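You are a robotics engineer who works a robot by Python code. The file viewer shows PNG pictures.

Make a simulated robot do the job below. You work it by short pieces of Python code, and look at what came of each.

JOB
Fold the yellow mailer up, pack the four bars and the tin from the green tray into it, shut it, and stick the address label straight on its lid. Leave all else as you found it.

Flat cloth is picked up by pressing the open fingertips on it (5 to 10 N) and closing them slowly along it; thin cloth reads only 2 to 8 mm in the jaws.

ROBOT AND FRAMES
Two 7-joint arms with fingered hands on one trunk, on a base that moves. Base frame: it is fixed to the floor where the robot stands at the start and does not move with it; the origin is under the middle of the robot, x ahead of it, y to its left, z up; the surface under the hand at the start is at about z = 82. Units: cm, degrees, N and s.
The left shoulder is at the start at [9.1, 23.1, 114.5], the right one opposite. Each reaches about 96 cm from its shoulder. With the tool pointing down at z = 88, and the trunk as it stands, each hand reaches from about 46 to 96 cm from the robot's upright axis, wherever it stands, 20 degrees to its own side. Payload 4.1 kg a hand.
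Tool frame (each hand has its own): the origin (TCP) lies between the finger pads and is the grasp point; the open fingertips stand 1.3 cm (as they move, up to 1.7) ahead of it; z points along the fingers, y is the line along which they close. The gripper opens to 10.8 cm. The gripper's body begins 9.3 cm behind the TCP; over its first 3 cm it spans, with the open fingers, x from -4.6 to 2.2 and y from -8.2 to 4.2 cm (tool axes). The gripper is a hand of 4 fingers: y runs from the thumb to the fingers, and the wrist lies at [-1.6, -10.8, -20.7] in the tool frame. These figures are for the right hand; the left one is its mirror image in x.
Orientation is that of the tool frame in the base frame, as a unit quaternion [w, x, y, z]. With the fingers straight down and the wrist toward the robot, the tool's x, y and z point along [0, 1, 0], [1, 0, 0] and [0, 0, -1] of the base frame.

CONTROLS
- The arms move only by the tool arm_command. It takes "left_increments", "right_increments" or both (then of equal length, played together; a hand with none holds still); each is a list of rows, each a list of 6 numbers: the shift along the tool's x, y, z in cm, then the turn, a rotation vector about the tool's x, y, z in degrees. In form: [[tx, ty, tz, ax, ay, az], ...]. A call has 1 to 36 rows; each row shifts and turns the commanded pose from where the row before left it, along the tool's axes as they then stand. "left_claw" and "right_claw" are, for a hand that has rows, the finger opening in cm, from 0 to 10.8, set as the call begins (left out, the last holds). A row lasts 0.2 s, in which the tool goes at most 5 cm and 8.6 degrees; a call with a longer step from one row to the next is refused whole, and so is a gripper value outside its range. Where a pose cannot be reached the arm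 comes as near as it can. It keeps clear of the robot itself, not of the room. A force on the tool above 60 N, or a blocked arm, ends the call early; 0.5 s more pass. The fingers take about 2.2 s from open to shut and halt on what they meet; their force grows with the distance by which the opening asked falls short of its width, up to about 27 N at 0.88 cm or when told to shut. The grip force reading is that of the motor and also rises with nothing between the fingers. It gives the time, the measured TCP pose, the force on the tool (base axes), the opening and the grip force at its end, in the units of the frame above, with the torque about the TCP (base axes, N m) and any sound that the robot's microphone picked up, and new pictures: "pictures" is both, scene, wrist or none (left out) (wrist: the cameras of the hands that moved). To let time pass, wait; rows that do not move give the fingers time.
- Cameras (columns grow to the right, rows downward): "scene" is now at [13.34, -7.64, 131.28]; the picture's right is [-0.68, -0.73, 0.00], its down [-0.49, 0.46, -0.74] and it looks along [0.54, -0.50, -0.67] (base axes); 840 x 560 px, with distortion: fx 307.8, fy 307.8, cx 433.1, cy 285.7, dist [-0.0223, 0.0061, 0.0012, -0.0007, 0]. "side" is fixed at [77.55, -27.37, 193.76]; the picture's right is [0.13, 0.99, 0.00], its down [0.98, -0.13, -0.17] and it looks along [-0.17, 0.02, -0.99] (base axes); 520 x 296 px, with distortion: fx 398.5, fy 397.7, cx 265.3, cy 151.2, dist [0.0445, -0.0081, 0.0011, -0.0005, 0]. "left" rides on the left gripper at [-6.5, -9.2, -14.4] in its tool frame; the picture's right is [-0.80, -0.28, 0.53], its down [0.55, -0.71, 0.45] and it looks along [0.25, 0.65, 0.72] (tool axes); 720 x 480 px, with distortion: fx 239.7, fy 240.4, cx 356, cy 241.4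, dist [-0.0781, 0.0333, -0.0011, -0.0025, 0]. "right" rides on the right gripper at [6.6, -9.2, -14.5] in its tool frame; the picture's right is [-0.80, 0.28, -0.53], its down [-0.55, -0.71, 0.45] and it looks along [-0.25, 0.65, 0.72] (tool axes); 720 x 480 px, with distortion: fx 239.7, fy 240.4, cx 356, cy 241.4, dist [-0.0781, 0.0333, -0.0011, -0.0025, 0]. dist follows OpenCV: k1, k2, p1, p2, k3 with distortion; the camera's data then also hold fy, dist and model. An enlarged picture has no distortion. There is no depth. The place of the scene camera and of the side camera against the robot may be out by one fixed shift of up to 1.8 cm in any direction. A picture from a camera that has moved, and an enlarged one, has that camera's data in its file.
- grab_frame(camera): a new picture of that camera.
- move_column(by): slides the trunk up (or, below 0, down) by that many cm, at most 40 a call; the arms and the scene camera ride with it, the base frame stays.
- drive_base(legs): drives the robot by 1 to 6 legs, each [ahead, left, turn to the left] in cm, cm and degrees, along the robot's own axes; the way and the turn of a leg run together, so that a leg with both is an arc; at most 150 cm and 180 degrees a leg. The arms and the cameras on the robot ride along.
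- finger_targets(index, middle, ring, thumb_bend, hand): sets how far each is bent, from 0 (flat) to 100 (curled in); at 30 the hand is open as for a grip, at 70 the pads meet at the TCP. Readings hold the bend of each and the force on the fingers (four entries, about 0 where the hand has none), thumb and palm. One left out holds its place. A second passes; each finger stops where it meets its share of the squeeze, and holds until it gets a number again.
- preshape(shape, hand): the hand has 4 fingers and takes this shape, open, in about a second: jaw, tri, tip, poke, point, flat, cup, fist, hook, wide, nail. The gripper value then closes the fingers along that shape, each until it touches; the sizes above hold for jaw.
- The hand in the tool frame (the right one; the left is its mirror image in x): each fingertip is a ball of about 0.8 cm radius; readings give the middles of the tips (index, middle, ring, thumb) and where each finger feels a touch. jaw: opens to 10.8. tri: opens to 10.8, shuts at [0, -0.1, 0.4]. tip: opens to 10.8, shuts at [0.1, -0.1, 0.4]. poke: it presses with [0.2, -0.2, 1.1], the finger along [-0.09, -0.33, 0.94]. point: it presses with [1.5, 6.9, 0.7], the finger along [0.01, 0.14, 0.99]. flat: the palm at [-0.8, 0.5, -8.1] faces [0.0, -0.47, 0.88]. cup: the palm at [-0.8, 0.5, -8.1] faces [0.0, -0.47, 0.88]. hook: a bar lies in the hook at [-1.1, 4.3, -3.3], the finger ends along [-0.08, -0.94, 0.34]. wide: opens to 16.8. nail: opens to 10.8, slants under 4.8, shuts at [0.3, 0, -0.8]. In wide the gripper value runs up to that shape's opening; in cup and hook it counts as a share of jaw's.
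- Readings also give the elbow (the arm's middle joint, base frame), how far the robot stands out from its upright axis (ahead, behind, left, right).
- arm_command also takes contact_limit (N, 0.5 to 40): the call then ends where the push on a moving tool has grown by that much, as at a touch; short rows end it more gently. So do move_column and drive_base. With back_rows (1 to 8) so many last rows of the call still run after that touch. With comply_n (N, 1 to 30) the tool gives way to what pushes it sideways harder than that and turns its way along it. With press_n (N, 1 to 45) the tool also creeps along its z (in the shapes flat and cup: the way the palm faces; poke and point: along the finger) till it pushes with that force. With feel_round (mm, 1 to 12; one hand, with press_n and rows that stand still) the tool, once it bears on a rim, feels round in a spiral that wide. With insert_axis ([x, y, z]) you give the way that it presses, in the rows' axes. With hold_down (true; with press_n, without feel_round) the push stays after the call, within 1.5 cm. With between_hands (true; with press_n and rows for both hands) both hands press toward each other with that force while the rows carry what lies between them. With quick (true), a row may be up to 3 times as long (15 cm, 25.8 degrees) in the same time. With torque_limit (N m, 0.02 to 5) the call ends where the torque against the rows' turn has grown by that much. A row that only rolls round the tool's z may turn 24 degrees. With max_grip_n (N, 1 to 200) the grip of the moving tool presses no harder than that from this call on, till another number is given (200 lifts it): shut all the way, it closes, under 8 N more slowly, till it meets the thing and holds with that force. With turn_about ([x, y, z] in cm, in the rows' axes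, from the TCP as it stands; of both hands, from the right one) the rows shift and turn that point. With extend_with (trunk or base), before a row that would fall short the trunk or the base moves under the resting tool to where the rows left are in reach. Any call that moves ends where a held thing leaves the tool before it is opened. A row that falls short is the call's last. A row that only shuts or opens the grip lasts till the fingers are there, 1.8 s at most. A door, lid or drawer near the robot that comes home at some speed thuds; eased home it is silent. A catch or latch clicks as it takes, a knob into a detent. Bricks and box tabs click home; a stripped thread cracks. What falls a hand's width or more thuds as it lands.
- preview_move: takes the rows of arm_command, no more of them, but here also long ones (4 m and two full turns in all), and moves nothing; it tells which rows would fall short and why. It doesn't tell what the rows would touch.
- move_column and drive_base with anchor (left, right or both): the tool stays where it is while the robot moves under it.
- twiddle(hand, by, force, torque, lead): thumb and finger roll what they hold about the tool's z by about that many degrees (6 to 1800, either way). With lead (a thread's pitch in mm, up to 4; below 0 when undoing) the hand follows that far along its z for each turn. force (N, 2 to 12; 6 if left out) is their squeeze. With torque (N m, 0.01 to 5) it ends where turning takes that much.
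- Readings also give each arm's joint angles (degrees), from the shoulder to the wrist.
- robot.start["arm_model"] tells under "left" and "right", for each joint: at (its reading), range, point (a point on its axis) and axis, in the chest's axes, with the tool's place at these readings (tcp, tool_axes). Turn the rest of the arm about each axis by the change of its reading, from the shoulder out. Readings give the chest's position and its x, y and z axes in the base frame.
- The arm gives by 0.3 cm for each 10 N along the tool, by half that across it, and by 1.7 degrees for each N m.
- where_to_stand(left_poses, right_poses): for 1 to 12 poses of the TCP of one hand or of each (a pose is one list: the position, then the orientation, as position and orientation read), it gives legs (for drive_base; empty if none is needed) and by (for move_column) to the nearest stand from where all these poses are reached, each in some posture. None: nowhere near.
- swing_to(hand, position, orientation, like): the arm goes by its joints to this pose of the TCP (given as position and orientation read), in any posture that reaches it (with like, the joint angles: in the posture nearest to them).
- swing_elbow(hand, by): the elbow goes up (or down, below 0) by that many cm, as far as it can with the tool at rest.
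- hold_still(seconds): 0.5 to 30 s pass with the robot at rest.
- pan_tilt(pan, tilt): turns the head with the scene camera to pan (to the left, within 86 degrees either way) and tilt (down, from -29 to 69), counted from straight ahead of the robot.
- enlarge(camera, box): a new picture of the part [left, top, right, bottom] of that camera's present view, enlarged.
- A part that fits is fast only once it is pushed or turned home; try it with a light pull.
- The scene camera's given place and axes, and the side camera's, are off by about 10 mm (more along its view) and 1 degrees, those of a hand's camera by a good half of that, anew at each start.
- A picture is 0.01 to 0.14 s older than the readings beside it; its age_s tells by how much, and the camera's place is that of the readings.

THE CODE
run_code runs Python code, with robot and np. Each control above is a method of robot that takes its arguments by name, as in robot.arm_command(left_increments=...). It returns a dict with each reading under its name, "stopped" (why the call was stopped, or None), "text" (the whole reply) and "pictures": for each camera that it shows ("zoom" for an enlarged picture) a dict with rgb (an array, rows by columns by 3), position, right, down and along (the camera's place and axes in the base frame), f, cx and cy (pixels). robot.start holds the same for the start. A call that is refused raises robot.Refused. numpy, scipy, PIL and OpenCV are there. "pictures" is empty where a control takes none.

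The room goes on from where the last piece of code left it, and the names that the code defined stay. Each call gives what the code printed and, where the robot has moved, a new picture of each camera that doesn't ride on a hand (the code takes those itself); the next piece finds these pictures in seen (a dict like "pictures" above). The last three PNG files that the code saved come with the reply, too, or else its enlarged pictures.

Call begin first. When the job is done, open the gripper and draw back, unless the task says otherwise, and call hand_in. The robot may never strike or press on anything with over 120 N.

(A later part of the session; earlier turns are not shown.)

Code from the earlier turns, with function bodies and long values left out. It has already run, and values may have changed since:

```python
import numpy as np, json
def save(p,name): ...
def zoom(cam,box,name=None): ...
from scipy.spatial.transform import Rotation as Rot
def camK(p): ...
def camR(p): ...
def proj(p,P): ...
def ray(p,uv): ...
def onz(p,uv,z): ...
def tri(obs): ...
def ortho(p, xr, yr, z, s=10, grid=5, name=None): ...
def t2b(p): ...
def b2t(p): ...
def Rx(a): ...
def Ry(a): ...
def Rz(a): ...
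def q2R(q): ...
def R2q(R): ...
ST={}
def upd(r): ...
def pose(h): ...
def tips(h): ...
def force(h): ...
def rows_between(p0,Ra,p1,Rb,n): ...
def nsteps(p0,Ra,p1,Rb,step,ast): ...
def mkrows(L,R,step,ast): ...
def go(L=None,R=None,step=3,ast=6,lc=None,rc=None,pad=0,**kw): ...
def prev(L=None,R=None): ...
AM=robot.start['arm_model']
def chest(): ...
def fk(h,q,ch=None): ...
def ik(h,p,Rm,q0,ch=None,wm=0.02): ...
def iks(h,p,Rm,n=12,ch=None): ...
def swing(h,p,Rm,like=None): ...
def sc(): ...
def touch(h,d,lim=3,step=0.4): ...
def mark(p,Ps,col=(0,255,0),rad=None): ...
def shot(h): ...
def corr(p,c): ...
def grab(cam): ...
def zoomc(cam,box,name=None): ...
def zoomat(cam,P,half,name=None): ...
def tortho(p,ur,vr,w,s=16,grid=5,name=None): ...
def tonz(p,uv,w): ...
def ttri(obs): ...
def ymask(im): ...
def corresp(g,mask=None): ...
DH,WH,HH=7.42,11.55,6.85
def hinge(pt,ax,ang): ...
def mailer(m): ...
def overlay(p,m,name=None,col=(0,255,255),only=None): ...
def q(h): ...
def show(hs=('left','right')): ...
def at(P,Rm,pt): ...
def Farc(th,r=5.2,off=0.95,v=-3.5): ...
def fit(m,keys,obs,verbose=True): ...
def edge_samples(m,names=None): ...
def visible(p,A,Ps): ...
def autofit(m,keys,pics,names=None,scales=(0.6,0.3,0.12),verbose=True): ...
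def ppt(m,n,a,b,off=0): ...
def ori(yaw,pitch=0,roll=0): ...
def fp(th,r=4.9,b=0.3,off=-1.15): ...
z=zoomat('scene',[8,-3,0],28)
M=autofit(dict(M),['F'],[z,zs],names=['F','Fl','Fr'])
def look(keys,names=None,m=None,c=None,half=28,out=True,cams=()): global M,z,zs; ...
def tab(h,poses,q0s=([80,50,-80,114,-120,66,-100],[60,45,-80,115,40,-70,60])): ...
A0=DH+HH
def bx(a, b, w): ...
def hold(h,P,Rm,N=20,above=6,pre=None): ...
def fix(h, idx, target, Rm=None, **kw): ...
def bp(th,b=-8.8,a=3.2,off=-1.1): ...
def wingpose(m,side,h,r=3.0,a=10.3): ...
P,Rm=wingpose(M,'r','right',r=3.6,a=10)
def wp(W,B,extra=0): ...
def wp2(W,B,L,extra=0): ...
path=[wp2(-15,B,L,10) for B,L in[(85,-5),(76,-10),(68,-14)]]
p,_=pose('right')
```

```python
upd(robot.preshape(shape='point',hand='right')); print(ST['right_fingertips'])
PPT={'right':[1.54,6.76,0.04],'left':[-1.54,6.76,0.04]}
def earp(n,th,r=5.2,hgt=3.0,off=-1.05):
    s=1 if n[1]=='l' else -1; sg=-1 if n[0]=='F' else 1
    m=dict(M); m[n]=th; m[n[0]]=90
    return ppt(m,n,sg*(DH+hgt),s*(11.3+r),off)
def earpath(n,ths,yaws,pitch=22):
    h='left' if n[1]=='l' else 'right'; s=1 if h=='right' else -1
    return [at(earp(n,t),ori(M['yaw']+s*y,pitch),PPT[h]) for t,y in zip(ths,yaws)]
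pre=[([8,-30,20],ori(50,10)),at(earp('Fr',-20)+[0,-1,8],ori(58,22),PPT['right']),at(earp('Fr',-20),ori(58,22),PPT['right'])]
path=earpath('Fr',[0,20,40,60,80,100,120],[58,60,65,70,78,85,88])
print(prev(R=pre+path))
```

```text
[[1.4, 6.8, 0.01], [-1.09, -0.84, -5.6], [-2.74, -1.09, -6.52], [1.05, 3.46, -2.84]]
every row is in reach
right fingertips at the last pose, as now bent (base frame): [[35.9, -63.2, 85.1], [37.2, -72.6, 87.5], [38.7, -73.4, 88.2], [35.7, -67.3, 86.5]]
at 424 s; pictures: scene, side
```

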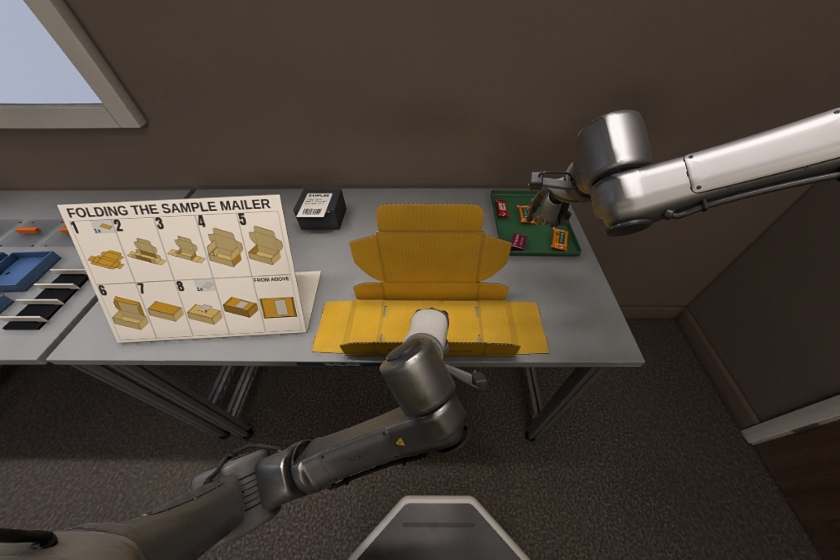

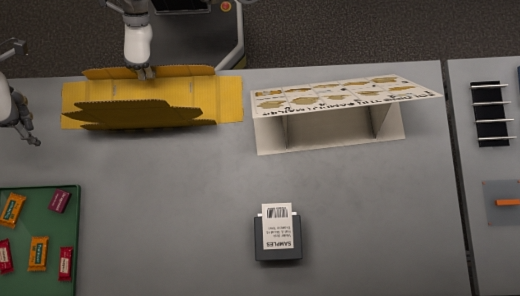

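```python
def links(h,qq=None):
    qq=ST[h+'_joint angles'] if qq is None else qq
    m=AM[h]; p,Rt,pts=fk(h,qq)
    # j5 axis in world
    Rr=np.eye(3)
    for i in range(4):
        ax=np.array(m['axis'][i]); Rr=Rr@Rot.from_rotvec(ax/np.linalg.norm(ax)*np.radians(qq[i]-m['at'][i])).as_matrix()
    a5=chest()[1]@Rr@np.array(m['axis'][4]); t=(pts[5]-pts[4])@a5; W=pts[4]+a5*t
    segs=[(pts[2],pts[3],6.5),(pts[3],pts[4],6),(pts[4],W,4.5),(W,pts[5],5.5),(pts[5],pts[6],5)]
    return np.array([np.r_[a+(b-a)*s,r] for a,b,r in segs for s in np.linspace(0,1,6)])
def clear(h,qq=None):
    S_=links(h,qq); P=S_[:,:3]; r=S_[:,3]
    dt=np.linalg.norm(np.c_[np.maximum(0,-P[:,0]),np.maximum(0,-43.6-P[:,1]),np.maximum(0,P[:,2])],axis=1)-r
    # stand: slanted board + wedge behind
    uu=np.linspace(0,1,14); B=np.array([[7+15.4*t,v,26.6*t] for t in uu for v in np.linspace(30.7,73,15)]+[[26.5,v,w] for v in np.linspace(31,73,10) for w in(0,)])
    B[:,0]-=(B[:,1]-30.7)*0.068
    ds=(np.linalg.norm(P[:,None]-B[None],axis=2).min(1)-r)
    return round(dt.min(),1),round(ds.min(),1)
def run(h,path,step=0.8,ast=4,each=True,**kw):
    k='L' if h=='left' else 'R'
    for w in path:
        r=go(**{k:w},step=step,ast=ast,**kw)
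        if each: print(' ',pose(h)[0],'F',force(h),ST[h+'_finger forces'],'clear',clear(h))
        bad=[l for l in r['text'].split('\n') if 'out of reach' in l or 'sound' in l or 'stopped' in l]
        if bad: print('  !!',bad)
        if r['stopped'] or min(clear(h))<0.5: print('HALT'); return False
    return True
ok=run('right',pre,step=2.5,ast=6)
if ok: ok=run('right',path)
look(['u','v','yaw','Fr','F'],m=dict(Fr=115),c=[8,-3,5],half=26,cams=('right',),out=False); overlay(z,M,'c.png')
if ok: run('right',earpath('Fr',[100,80,55],[85,80,75]),step=1.2,each=False)
look(['u','v','yaw','Fr','F'],m=dict(Fr=82),c=[8,-3,5],half=26,cams=('right',))
```

```text
[  8.11 -30.08  19.95] F [0.41 0.95 0.4 ] [0.0, 0.0, 0.0, 0.1, 0.1, 0.1] clear (np.float64(30.0), np.float64(67.7))
  [ -3.29 -21.08   8.61] F [ 0.43  0.75 -0.4 ] [0.0, 0.0, 0.0, 0.0, 0.1, 0.1] clear (np.float64(18.2), np.float64(63.1))
  [ -3.17 -20.18   0.78] F [-0.57 -0.36  0.1 ] [0.0, 0.1, 0.0, 0.0, 0.0, 0.1] clear (np.float64(10.9), np.float64(60.9))
  [ -1.67 -20.96   0.69] F [ 0.62 -0.14  1.3 ] [0.2, 0.0, 0.0, 0.0, 0.1, 0.1] clear (np.float64(10.1), np.float64(61.1))
  [  0.5  -20.88   0.81] F [-0.41  0.06 -1.6 ] [1.0, 0.0, 0.0, 0.1, 0.1, 0.0] clear (np.float64(9.1), np.float64(60.7))
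  [  2.9  -20.47   0.6 ] F [-0.62 -0.87 -0.9 ] [1.0, 0.0, 0.0, 0.0, 0.1, 0.0] clear (np.float64(8.2), np.float64(59.9))
  [  4.78 -19.51   0.71] F [-0.96 -0.5   0.8 ] [0.9, 0.0, 0.0, 0.1, 0.1, 0.0] clear (np.float64(7.5), np.float64(58.8))
  [  6.52 -17.87   0.69] F [-0.  -1.   0.8] [0.9, 0.0, 0.1, 0.1, 0.0, 0.0] clear (np.float64(6.3), np.float64(56.9))
  [  7.94 -16.11   0.6 ] F [-0.16 -0.42  0.2 ] [0.8, 0.1, 0.1, 0.0, 0.0, 0.0] clear (np.float64(6.1), np.float64(55.1))
  [  7.8  -14.21   0.82] F [ 0.52 -1.15  0.  ] [0.8, 0.1, 0.0, 0.1, 0.0, 0.0] clear (np.float64(6.2), np.float64(53.0))
{'u': 9.11, 'v': 1.7, 'yaw': -0.24, 'Fr': 117.61, 'F': 83.98}
{'u': 9.12, 'v': 1.67, 'yaw': -0.17, 'Fr': 76.2, 'F': 84.23}
at 442 s; pictures: scene, side, c.png, a.png, b.png
```

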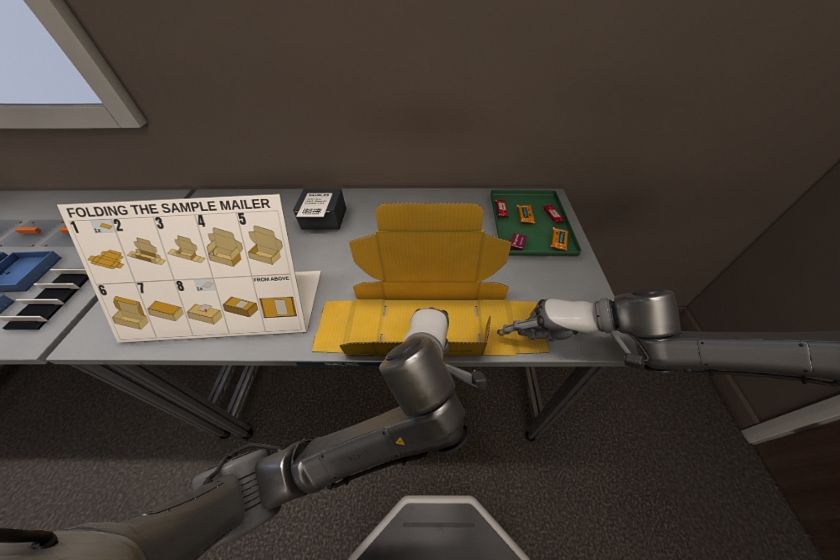

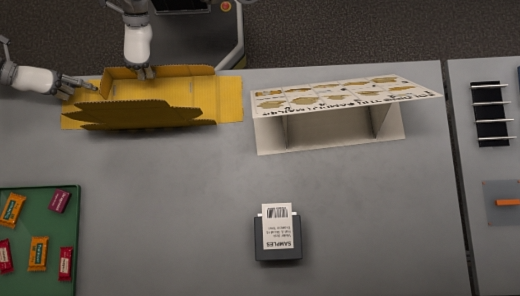

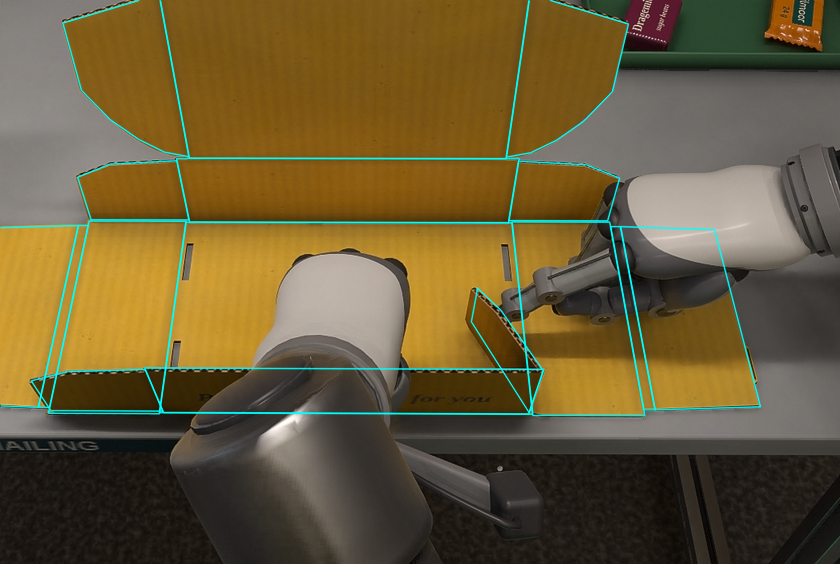

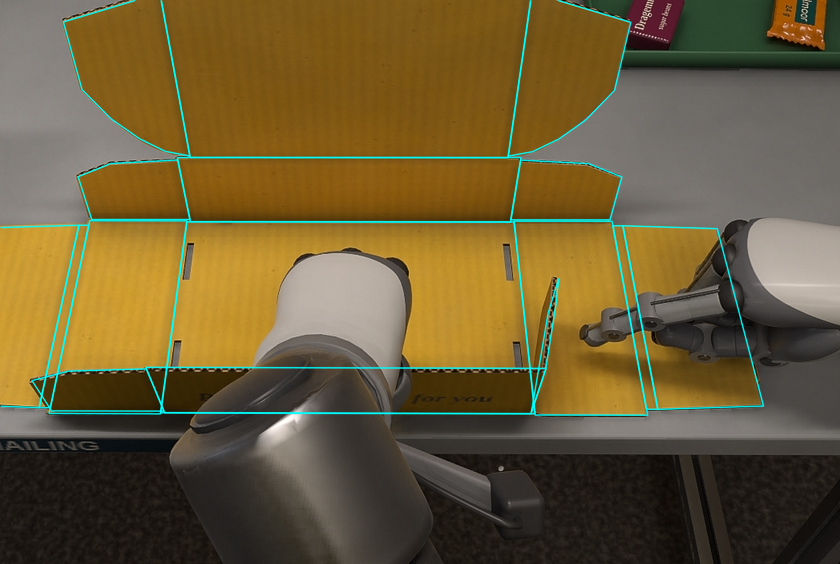

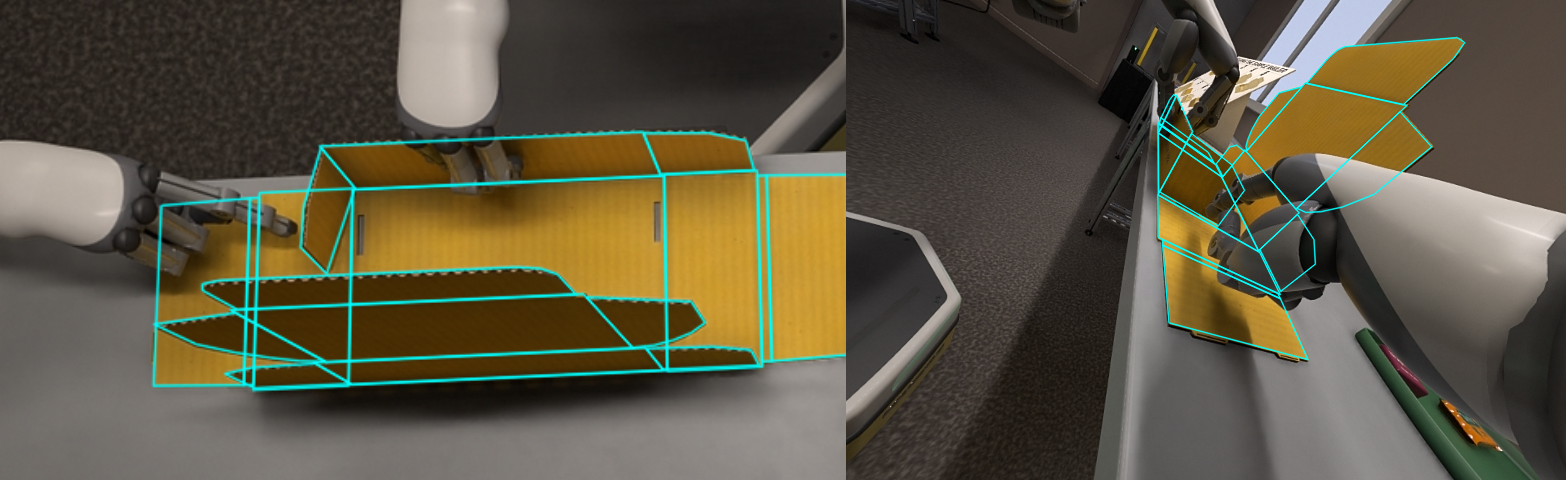

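```python
def clear_(h,qq=None,_c=clear): return tuple(float(x) for x in _c(h,qq))
clear=clear_
run('right',earpath('Fr',[80,100,118,131],[76,78,80,82]),step=1.0,each=False)
look(['Fr'],m=dict(Fr=128),c=[8,-3,5],half=26,out=False)
run('right',earpath('Fr',[110,85,65],[80,78,75]),step=1.2,each=False)
look(['Fr'],m=dict(Fr=86),c=[8,-3,5],half=26,out=False)
Rb=ori(M['yaw']+92,22)
pre=[at(bx(-2,-22,6),ori(80,22),PPT['right']),at(bx(10.5,-22,6),Rb,PPT['right']),at(earp('Br',-18),Rb,PPT['right'])]
path=earpath('Br',[0,20,40,60,80,100,118,130],[92,92,90,85,77,68,62,60])
print(prev(R=pre+path))
ok=run('right',pre,step=2,ast=5)
look([],c=[10,-6,5],half=26,cams=('right',))
```

```text
{'Fr': 128.57}
{'Fr': 83.87}
every row is in reach
right fingertips at the last pose, as now bent (base frame): [[41.3, -62.9, 85.1], [38.0, -71.9, 88.0], [39.0, -73.3, 88.5], [39.2, -66.5, 86.6]]
  [  7.61 -26.59   3.3 ] F [-0.25  0.48  0.3 ] [0.0, 0.1, 0.0, 0.0, 0.0, 0.0] clear (9.1, 65.8)
  [ 21.36 -26.75   3.53] F [1.07 0.31 0.1 ] [0.1, 0.1, 0.0, 0.0, 0.0, 0.1] clear (9.2, 65.6)
  [ 20.92 -20.54   0.78] F [ 0.1   0.01 -0.6 ] [0.0, 0.0, 0.1, 0.0, 0.0, 0.0] clear (6.0, 59.5)
at 453 s; pictures: scene, side, a.png, b.png
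```

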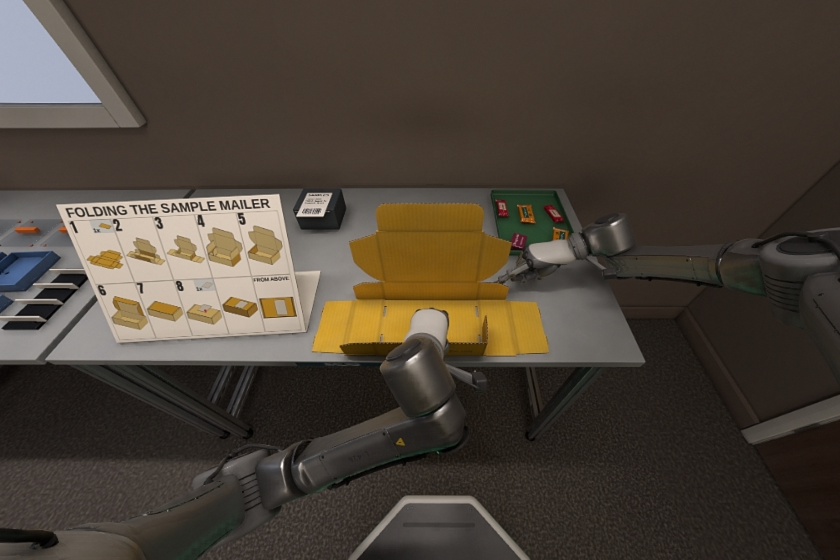

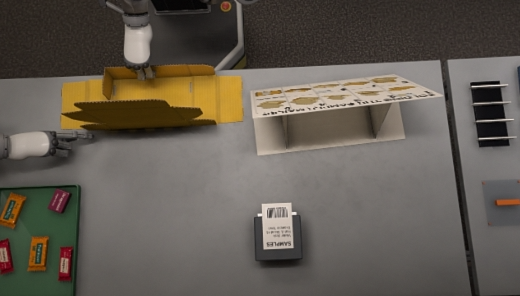

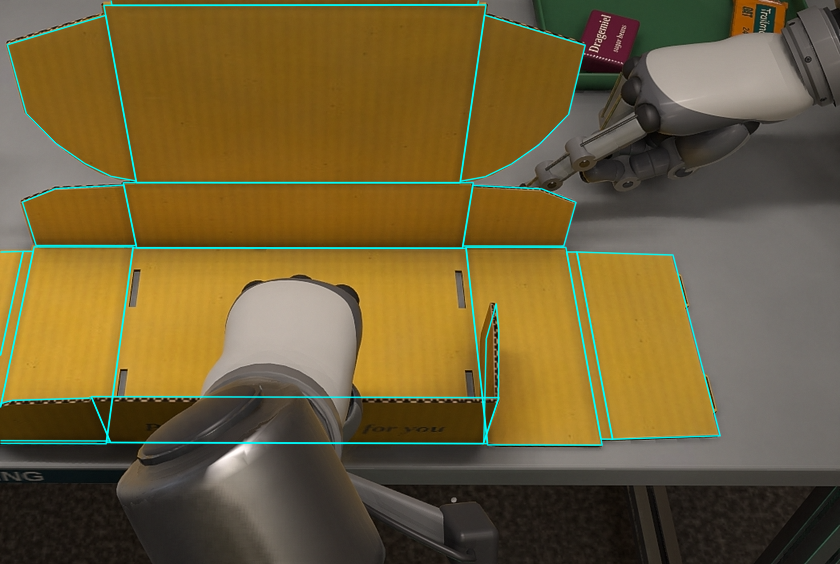

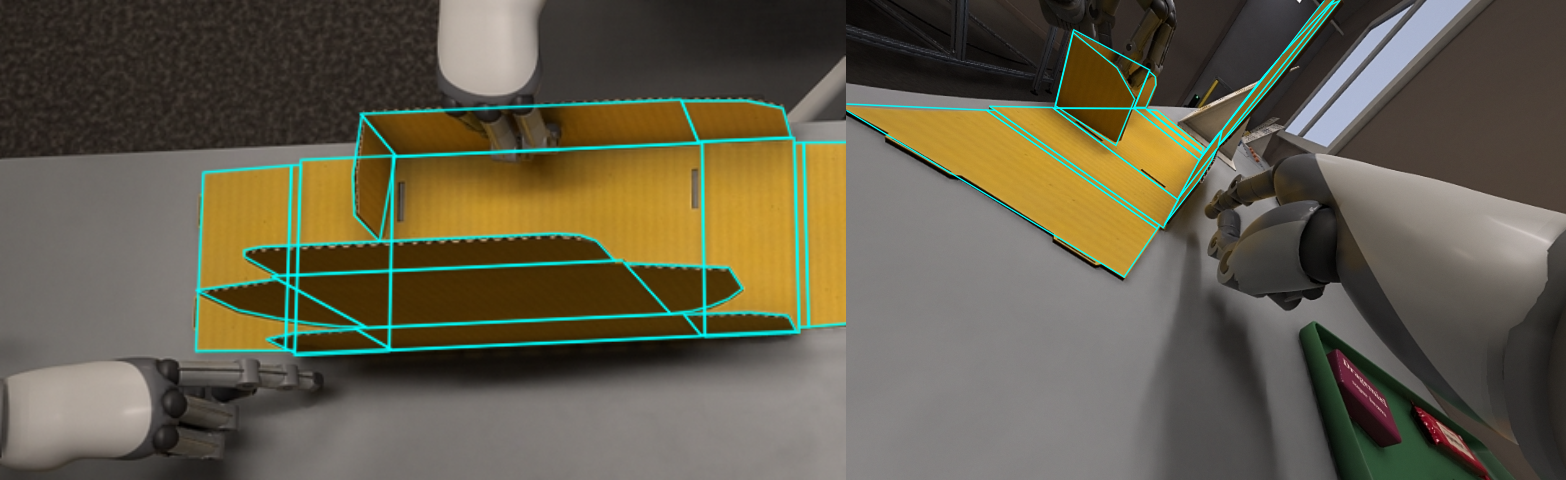

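```python
path=earpath('Br',[0,20,40,60,80,100,118,131],[92,92,90,86,80,75,72,72])
ok=run('right',path)
look(['u','v','yaw','Br','B'],m=dict(Br=128),c=[10,-3,5],half=26,cams=('right',),out=False); overlay(z,M,'c.png')
if ok: run('right',earpath('Br',[110,85,62],[74,78,82]),step=1.2,each=False)
look(['u','v','yaw','Br','B','Fr'],m=dict(Br=84),c=[10,-3,5],half=26,cams=('right',))
```

```text
[ 19.26 -21.05   0.67] F [-0.64  0.34  0.9 ] [0.1, 0.1, 0.1, 0.0, 0.0, 0.0] clear (5.8, 59.8)
  [ 17.36 -21.22   0.75] F [ 0.75 -0.43  0.5 ] [0.8, 0.0, 0.0, 0.1, 0.0, 0.1] clear (6.1, 59.9)
  [ 15.53 -20.61   0.62] F [ 0.93 -0.21 -1.1 ] [1.0, 0.0, 0.0, 0.0, 0.0, 0.0] clear (6.2, 59.1)
  [ 13.54 -19.5    0.73] F [ 0.95 -0.41  0.4 ] [1.2, 0.1, 0.0, 0.0, 0.0, 0.1] clear (6.3, 58.1)
  [ 12.02 -17.99   0.72] F [ 0.24 -1.38  0.  ] [0.8, 0.0, 0.1, 0.1, 0.0, 0.0] clear (6.1, 56.8)
  [ 10.92 -16.24   0.74] F [ 0.68 -0.74 -0.5 ] [0.6, 0.1, 0.1, 0.1, 0.0, 0.1] clear (6.1, 55.0)
  [ 11.   -14.6    0.72] F [ 0.32 -0.17 -0.1 ] [0.9, 0.0, 0.0, 0.0, 0.1, 0.0] clear (5.9, 53.2)
  [ 11.35 -13.36   0.62] F [ 0.35 -1.47  0.5 ] [1.1, 0.1, 0.0, 0.0, 0.1, 0.0] clear (5.8, 52.0)
{'u': 9.09, 'v': 1.54, 'yaw': -1.23, 'Br': 132.16, 'B': 88.05}
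{'u': 9.05, 'v': 1.51, 'yaw': -1.26, 'Br': 87.06, 'B': 84.28, 'Fr': 84.14}
at 465 s; pictures: scene, side, c.png, a.png, b.png
```

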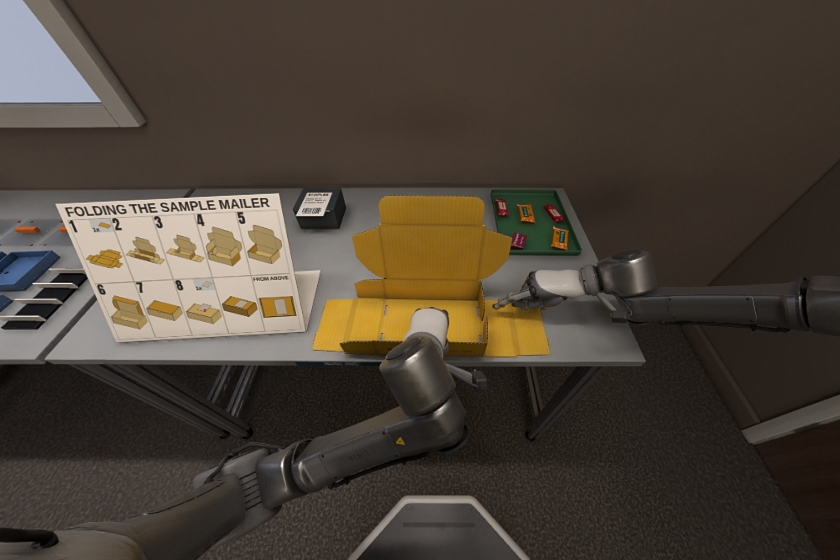

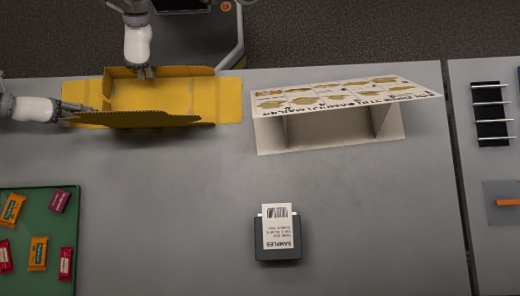

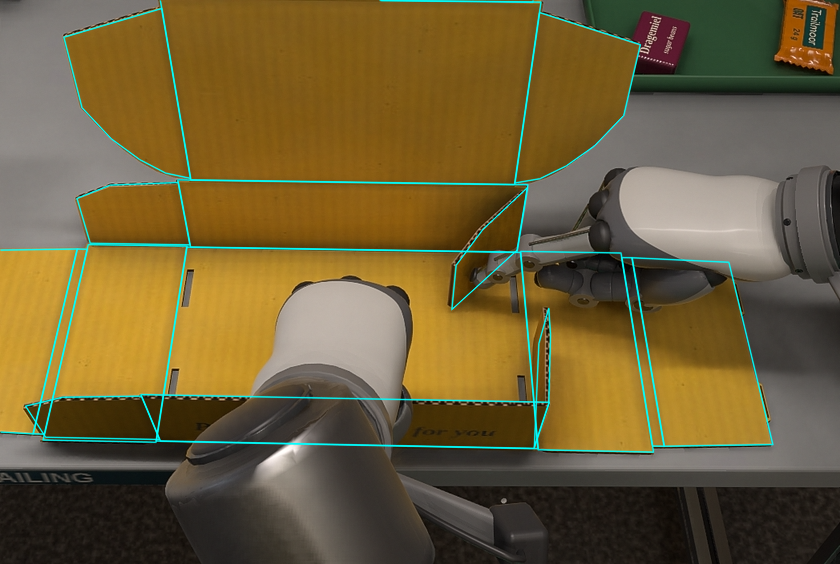

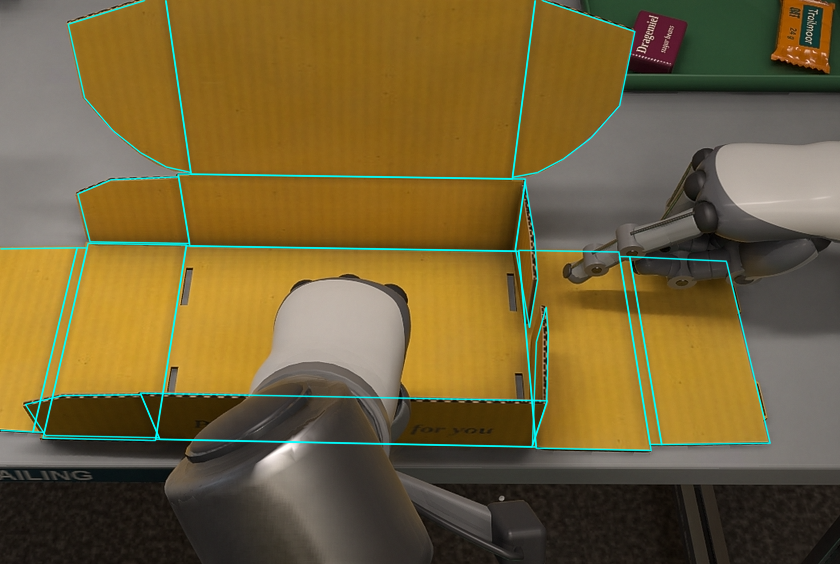

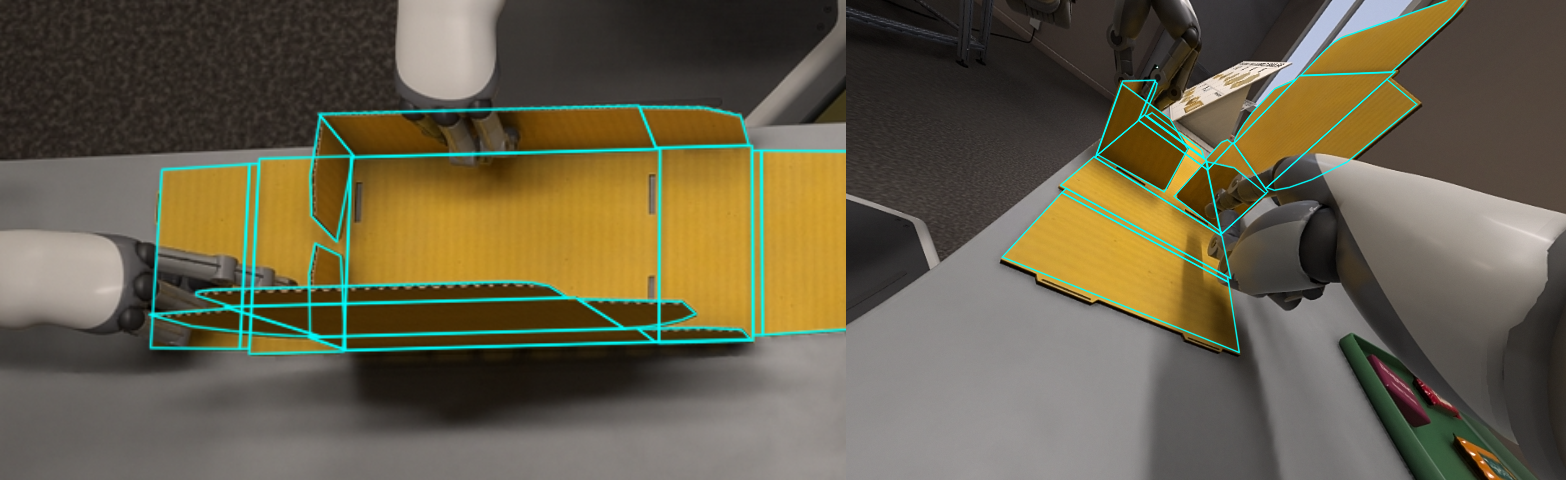

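```python
go(R=[at(bx(2,-24,8),ori(80,15),PPT['right']),([8,-30,16],ori(60,5))])
p,_=pose('left'); go(L=(p+[0.5,0,0.35],None),step=0.1,pad=2); show('left')
r=upd(robot.drive_base(legs=[[0,-23,0]],contact_limit=8)); print(r['stopped'],chest()[0],ST['robot x, y, heading']); show()
dv=pose('left')[0]-p
look(['u','v','yaw','F','B'],m=dict(u=M['u']+dv[0],v=M['v']+dv[1],yaw=1),c=[10,-21,5],half=33)
```

```text
L p [2.13 0.31 4.4 ] z [ 0.17 -0.01 -0.98] y [ 0.98 -0.07  0.18] F [-0.66  0.54 -0.7 ] open 0.0 ff [15.2, 3.3, 3.2, 0.0, 21.6, 0.0] q [18, 15, -62, 126, -20, -98, 59]
  >> left_mean force: [-0.01, 0.39, -0.21]
  >> left_touch: [[-0.88, -0.25, 0.36], [1.02, -0.29, 0.37], [2.69, -0.41, -0.12], [0.01, -0.68, 0.3]]
  >> right_mean force: [-0.13, -0.34, 0.11]
None [-43.97 -23.87  41.67] [-16.64, -73.62, -5.4]
L p [  2.21 -22.78   4.59] z [ 0.17 -0.01 -0.98] y [ 0.98 -0.07  0.18] F [-0.15 -0.52 -0.4 ] open 0.0 ff [15.5, 3.8, 3.1, 0.1, 22.2, 0.0] q [18, 15, -62, 126, -20, -98, 59]
R p [  8.05 -53.05  15.96] z [ 0.05  0.08 -1.  ] y [0.49 0.87 0.09] F [ 0.03 -0.3   0.3 ] open 0.0 ff [0.0, 0.0, 0.0, 0.0, 0.0, 0.0] q [93, 89, -126, 113, -26, 18, 101]
  >> left_touch: [[-0.89, -0.36, 0.46], [0.92, -0.35, 0.24], [2.62, -0.31, -0.13], [-0.06, -0.62, 0.28]]
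{'u': 9.65, 'v': -21.8, 'yaw': -2.3, 'F': 86.37, 'B': 83.49}
at 475 s; pictures: scene, side, a.png, b.png
```

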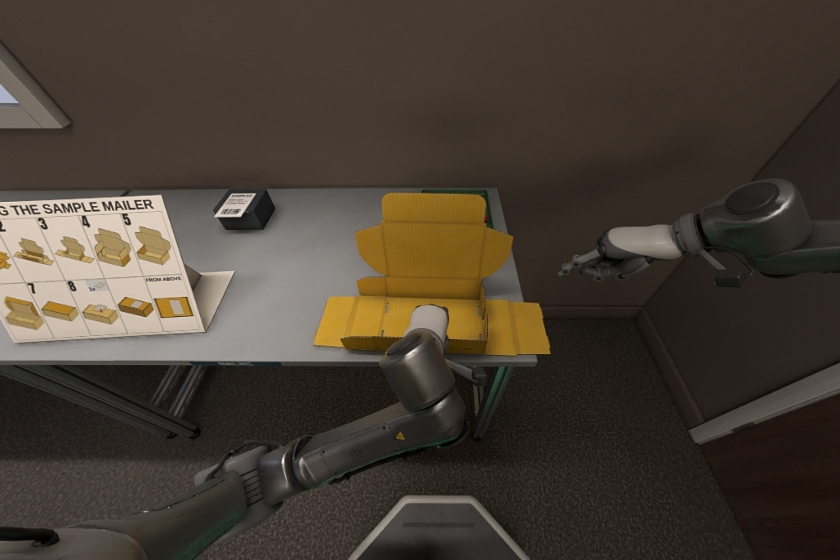

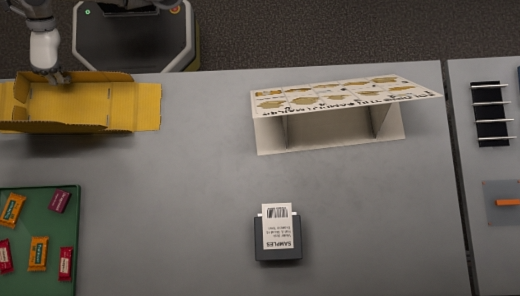

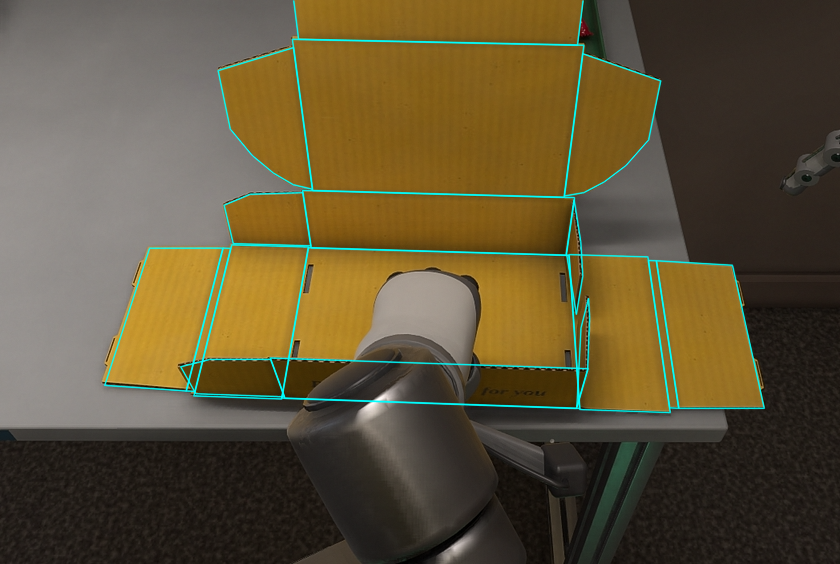

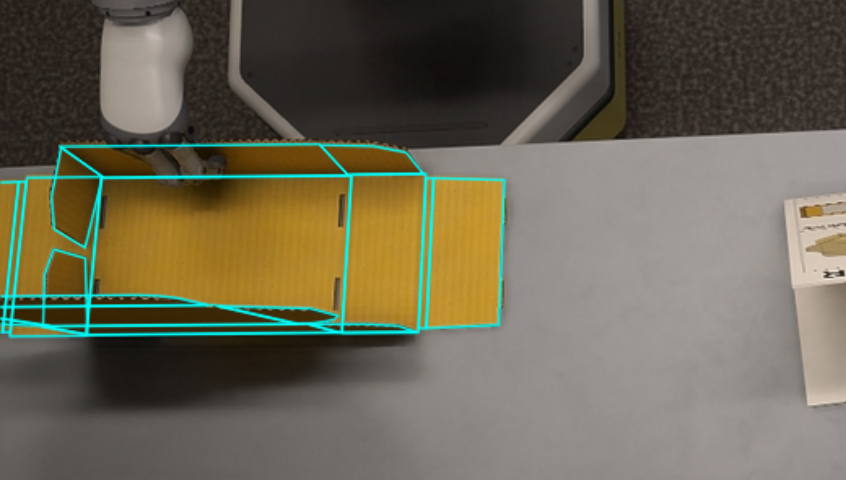

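```python
p,_=pose('left'); go(L=(p+[0,0,-0.15],None),step=0.1)
go(L=(None,None),lc=4,pad=4,max_grip_n=200)
go(L=(p+[0,0,7],None),step=1.5)
go(L=[([2,-12,14],ori(-25,8)),([2,4,12],ori(-55,15))]); show('left'); q('left'); print(clear('left'))
upd(robot.preshape(shape='point',hand='left'))
upd(robot.preshape(shape='tip',hand='right')); go(R=(None,None),rc=0,pad=4); print(ST['right_fingertips'])
look(['u','v','yaw','F','B'],c=[10,-21,5],half=30)
def hold(h,P,Rm,N=20,above=9,pre=None):
    k='L' if h=='left' else 'R'
    P=np.array(P,float); pt=[0,0,0.4]
    go(**{k:(pre or [])+[at(P+[0,0,above],Rm,pt),at(P+[0,0,2.2],Rm,pt)]},step=2.5)
    touch(h,[0,0,-2.2],6,step=0.4)
    go(**{k:(None,None)},pad=5,press_n=N,hold_down=True); show(h); print('tips',tips(h)[[0,3]],clear(h))
print(prev(R=[(bx(-0.5,-12,15),ori(60)),(bx(-0.5,-1,12),ori(60)),(bx(-0.5,-1,1.5),ori(60))]))
```

```text
L p [ 2.03  4.08 11.9 ] z [ 0.15 -0.21 -0.97] y [ 0.55 -0.79  0.26] F [-0.1  -0.01  0.  ] open 4.08 ff [0.0, 0.0, 0.0, 0.0, 0.0, 0.0] q [35, 94, -71, 122, -37, 11, 103]
left q [34.8, 93.9, -70.8, 121.8, -36.8, 10.7, 103.2] elbow [-29.03  37.8   43.75]
(19.6, 20.1)
[[0.13, 0.46, 0.47], [-1.05, -0.27, -6.06], [-2.7, -0.54, -6.84], [0.04, -0.77, 0.42]]
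{'u': 9.61, 'v': -21.7, 'yaw': -2.19, 'F': 84.73, 'B': 84.59}
every row is in reach
right fingertips at the last pose, as now bent (base frame): [[37.0, -77.7, 82.9], [37.5, -79.0, 89.6], [38.7, -80.2, 90.3], [36.4, -78.4, 83.1]]
at 497 s; pictures: scene, side, a.png, b.png
```

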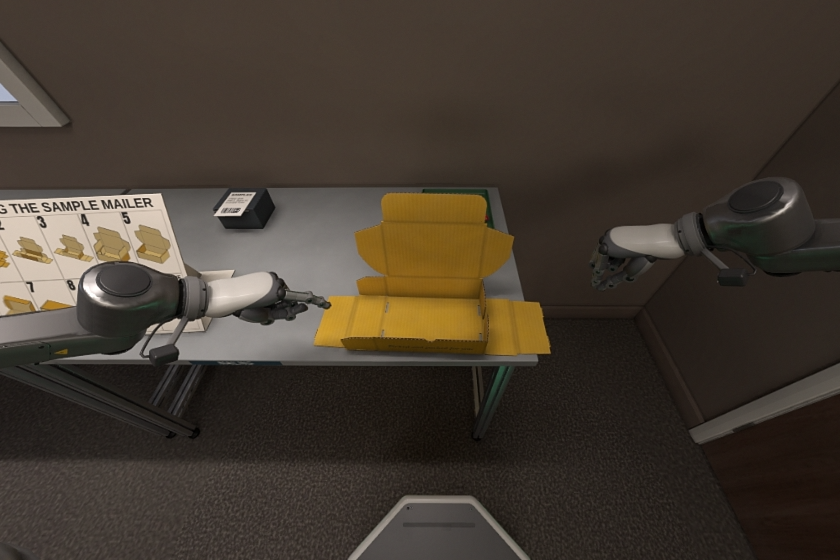

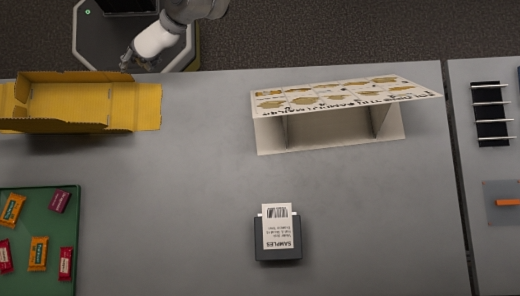

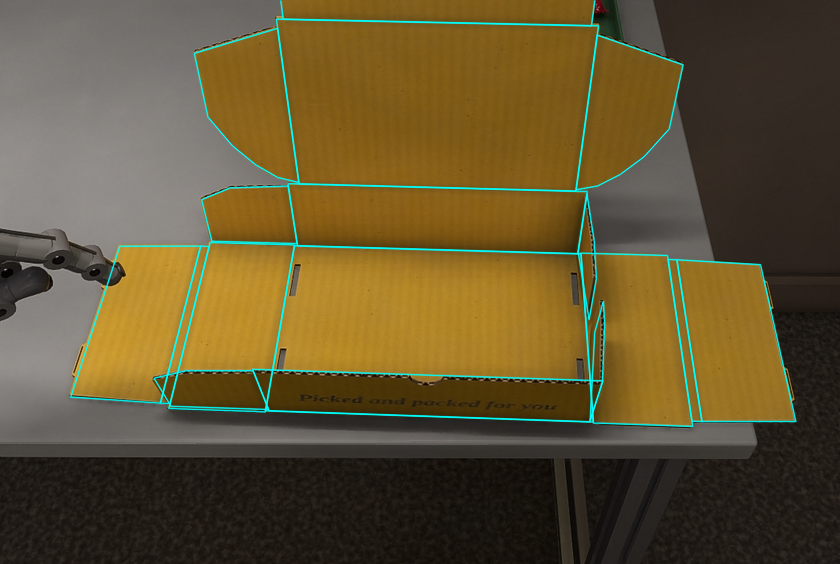

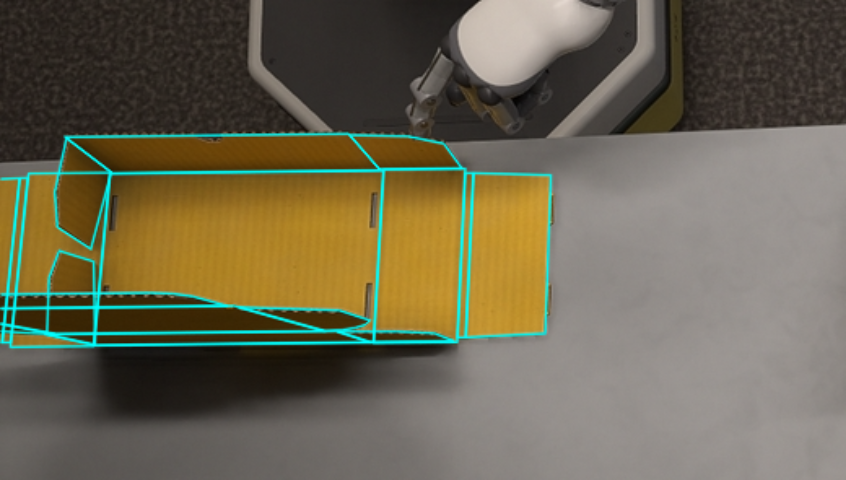

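```python
hold('right',bx(-0.5,-1,0),ori(60),N=16,above=13,pre=[(bx(-0.5,-14,15),ori(60))])
def earpath(n,ths,yaws,pitch=22):
    h='left' if n[1]=='l' else 'right'; s=1 if h=='right' else -1
    return [at(earp(n,t),ori(M['yaw']+s*y,pitch),PPT[h]) for t,y in zip(ths,yaws)]
print(ST['left_fingertips'])
pre=[at(earp('Fl',-22)+[0,1,8],ori(-58,22),PPT['left']),at(earp('Fl',-22),ori(-58,22),PPT['left'])]
path=earpath('Fl',[0,20,40,60,80,100,118,132],[56,58,62,68,74,77,78,79])
print(prev(L=pre+path))
ok=run('left',pre,step=2,ast=5)
if ok: ok=run('left',path)
look(['u','v','yaw','Fl','F'],m=dict(Fl=128),c=[9,-18,5],half=26,cams=('left',),out=False); overlay(z,M,'c.png')
if ok: run('left',earpath('Fl',[110,85,62],[78,76,74]),step=1.2,each=False)
look(['u','v','yaw','Fl','F'],m=dict(Fl=84),c=[9,-18,5],half=26,cams=('left',)); show()
```

```text
R p [  9.3  -22.6    1.65] z [-0.  0. -1.] y [0.5  0.87 0.  ] F [ 0.48 -2.77 16.  ] open 0.01 ff [0.0, 0.1, 0.1, 0.0, 0.0, 0.1] q [96, 34, -134, 104, -19, -16, 127]
  >> left_mean force: [-0.21, 0.06, -0.13]
  >> right_mean force: [-0.9, -2.28, 15.22]
  >> right_still pressing with: 16
tips [[  9.2  -22.1    1.12]
 [  8.91 -23.05   1.32]] (13.1, 56.2)
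[[-1.53, 6.57, 0.05], [1.09, -0.74, -6.2], [2.72, -1.08, -6.81], [-1.04, 3.41, -2.81]]
every row is in reach
left fingertips at the last pose, as now bent (base frame): [[35.9, -68.4, 85.3], [38.0, -59.1, 88.3], [39.5, -58.4, 88.7], [36.1, -64.2, 86.7]]
  [-2.11  1.44  8.84] F [-0.06  0.6  -0.2 ] [0.0, 0.0, 0.0, 0.0, 0.1, 0.0] clear (16.9, 23.0)
  [-2.23  0.64  0.64] F [ 0.61 -1.04 -0.3 ] [0.0, 0.0, 0.1, 0.0, 0.0, 0.0] clear (10.2, 20.4)
  [-0.2   1.29  0.65] F [-0.68 -0.27  0.6 ] [0.3, 0.0, 0.0, 0.0, 0.0, 0.1] clear (9.3, 18.3)
  [2.   1.29 0.76] F [-1.49  0.86 -0.1 ] [1.1, 0.0, 0.1, 0.0, 0.0, 0.0] clear (7.8, 15.9)
  [3.95 0.66 0.66] F [-0.22  0.18  0.4 ] [0.8, 0.0, 0.0, 0.0, 0.0, 0.0] clear (6.1, 13.6)
  [ 6.06 -0.39  0.69] F [-0.24  0.38 -0.5 ] [0.8, 0.1, 0.1, 0.0, 0.1, 0.1] clear (5.0, 10.8)
  [ 7.78 -1.76  0.76] F [-0.95  0.41 -0.2 ] [0.7, 0.1, 0.0, 0.1, 0.0, 0.0] clear (5.0, 9.2)
  [ 8.08 -3.76  0.66] F [0.23 0.73 0.9 ] [0.7, 0.1, 0.0, 0.0, 0.0, 0.0] clear (4.9, 9.8)
  [ 8.15 -5.49  0.74] F [-0.3   0.98  0.3 ] [0.8, 0.0, 0.0, 0.0, 0.0, 0.0] clear (4.8, 11.1)
  [ 7.74 -6.59  0.78] F [0.  1.  0.1] [0.8, 0.0, 0.1, 0.0, 0.0, 0.1] clear (4.9, 12.0)
{'u': 9.56, 'v': -21.72, 'yaw': -2.19, 'Fl': 127.51, 'F': 88.37}
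{'u': 9.59, 'v': -21.73, 'yaw': -2.26, 'Fl': 86.7, 'F': 86.79}
L p [ 6.8  -0.37  0.56] z [ 0.09 -0.36 -0.93] y [ 0.22 -0.9   0.37] F [ 0.06  0.41 -0.6 ] open 0.0 ff [0.1, 0.0, 0.0, 0.0, 0.1, 0.0] q [30, 68, -64, 95, -34, 35, 79]
R p [  9.28 -22.63   1.64] z [ 0.    0.01 -1.  ] y [0.5  0.87 0.01] F [ 0.29 -0.88 15.7 ] open 0.01 ff [0.0, 0.0, 0.1, 0.1, 0.1, 0.0] q [96, 34, -134, 104, -19, -16, 127]
  >> right_still pressing with: 16
at 522 s; pictures: scene, side, c.png, a.png, b.png
```

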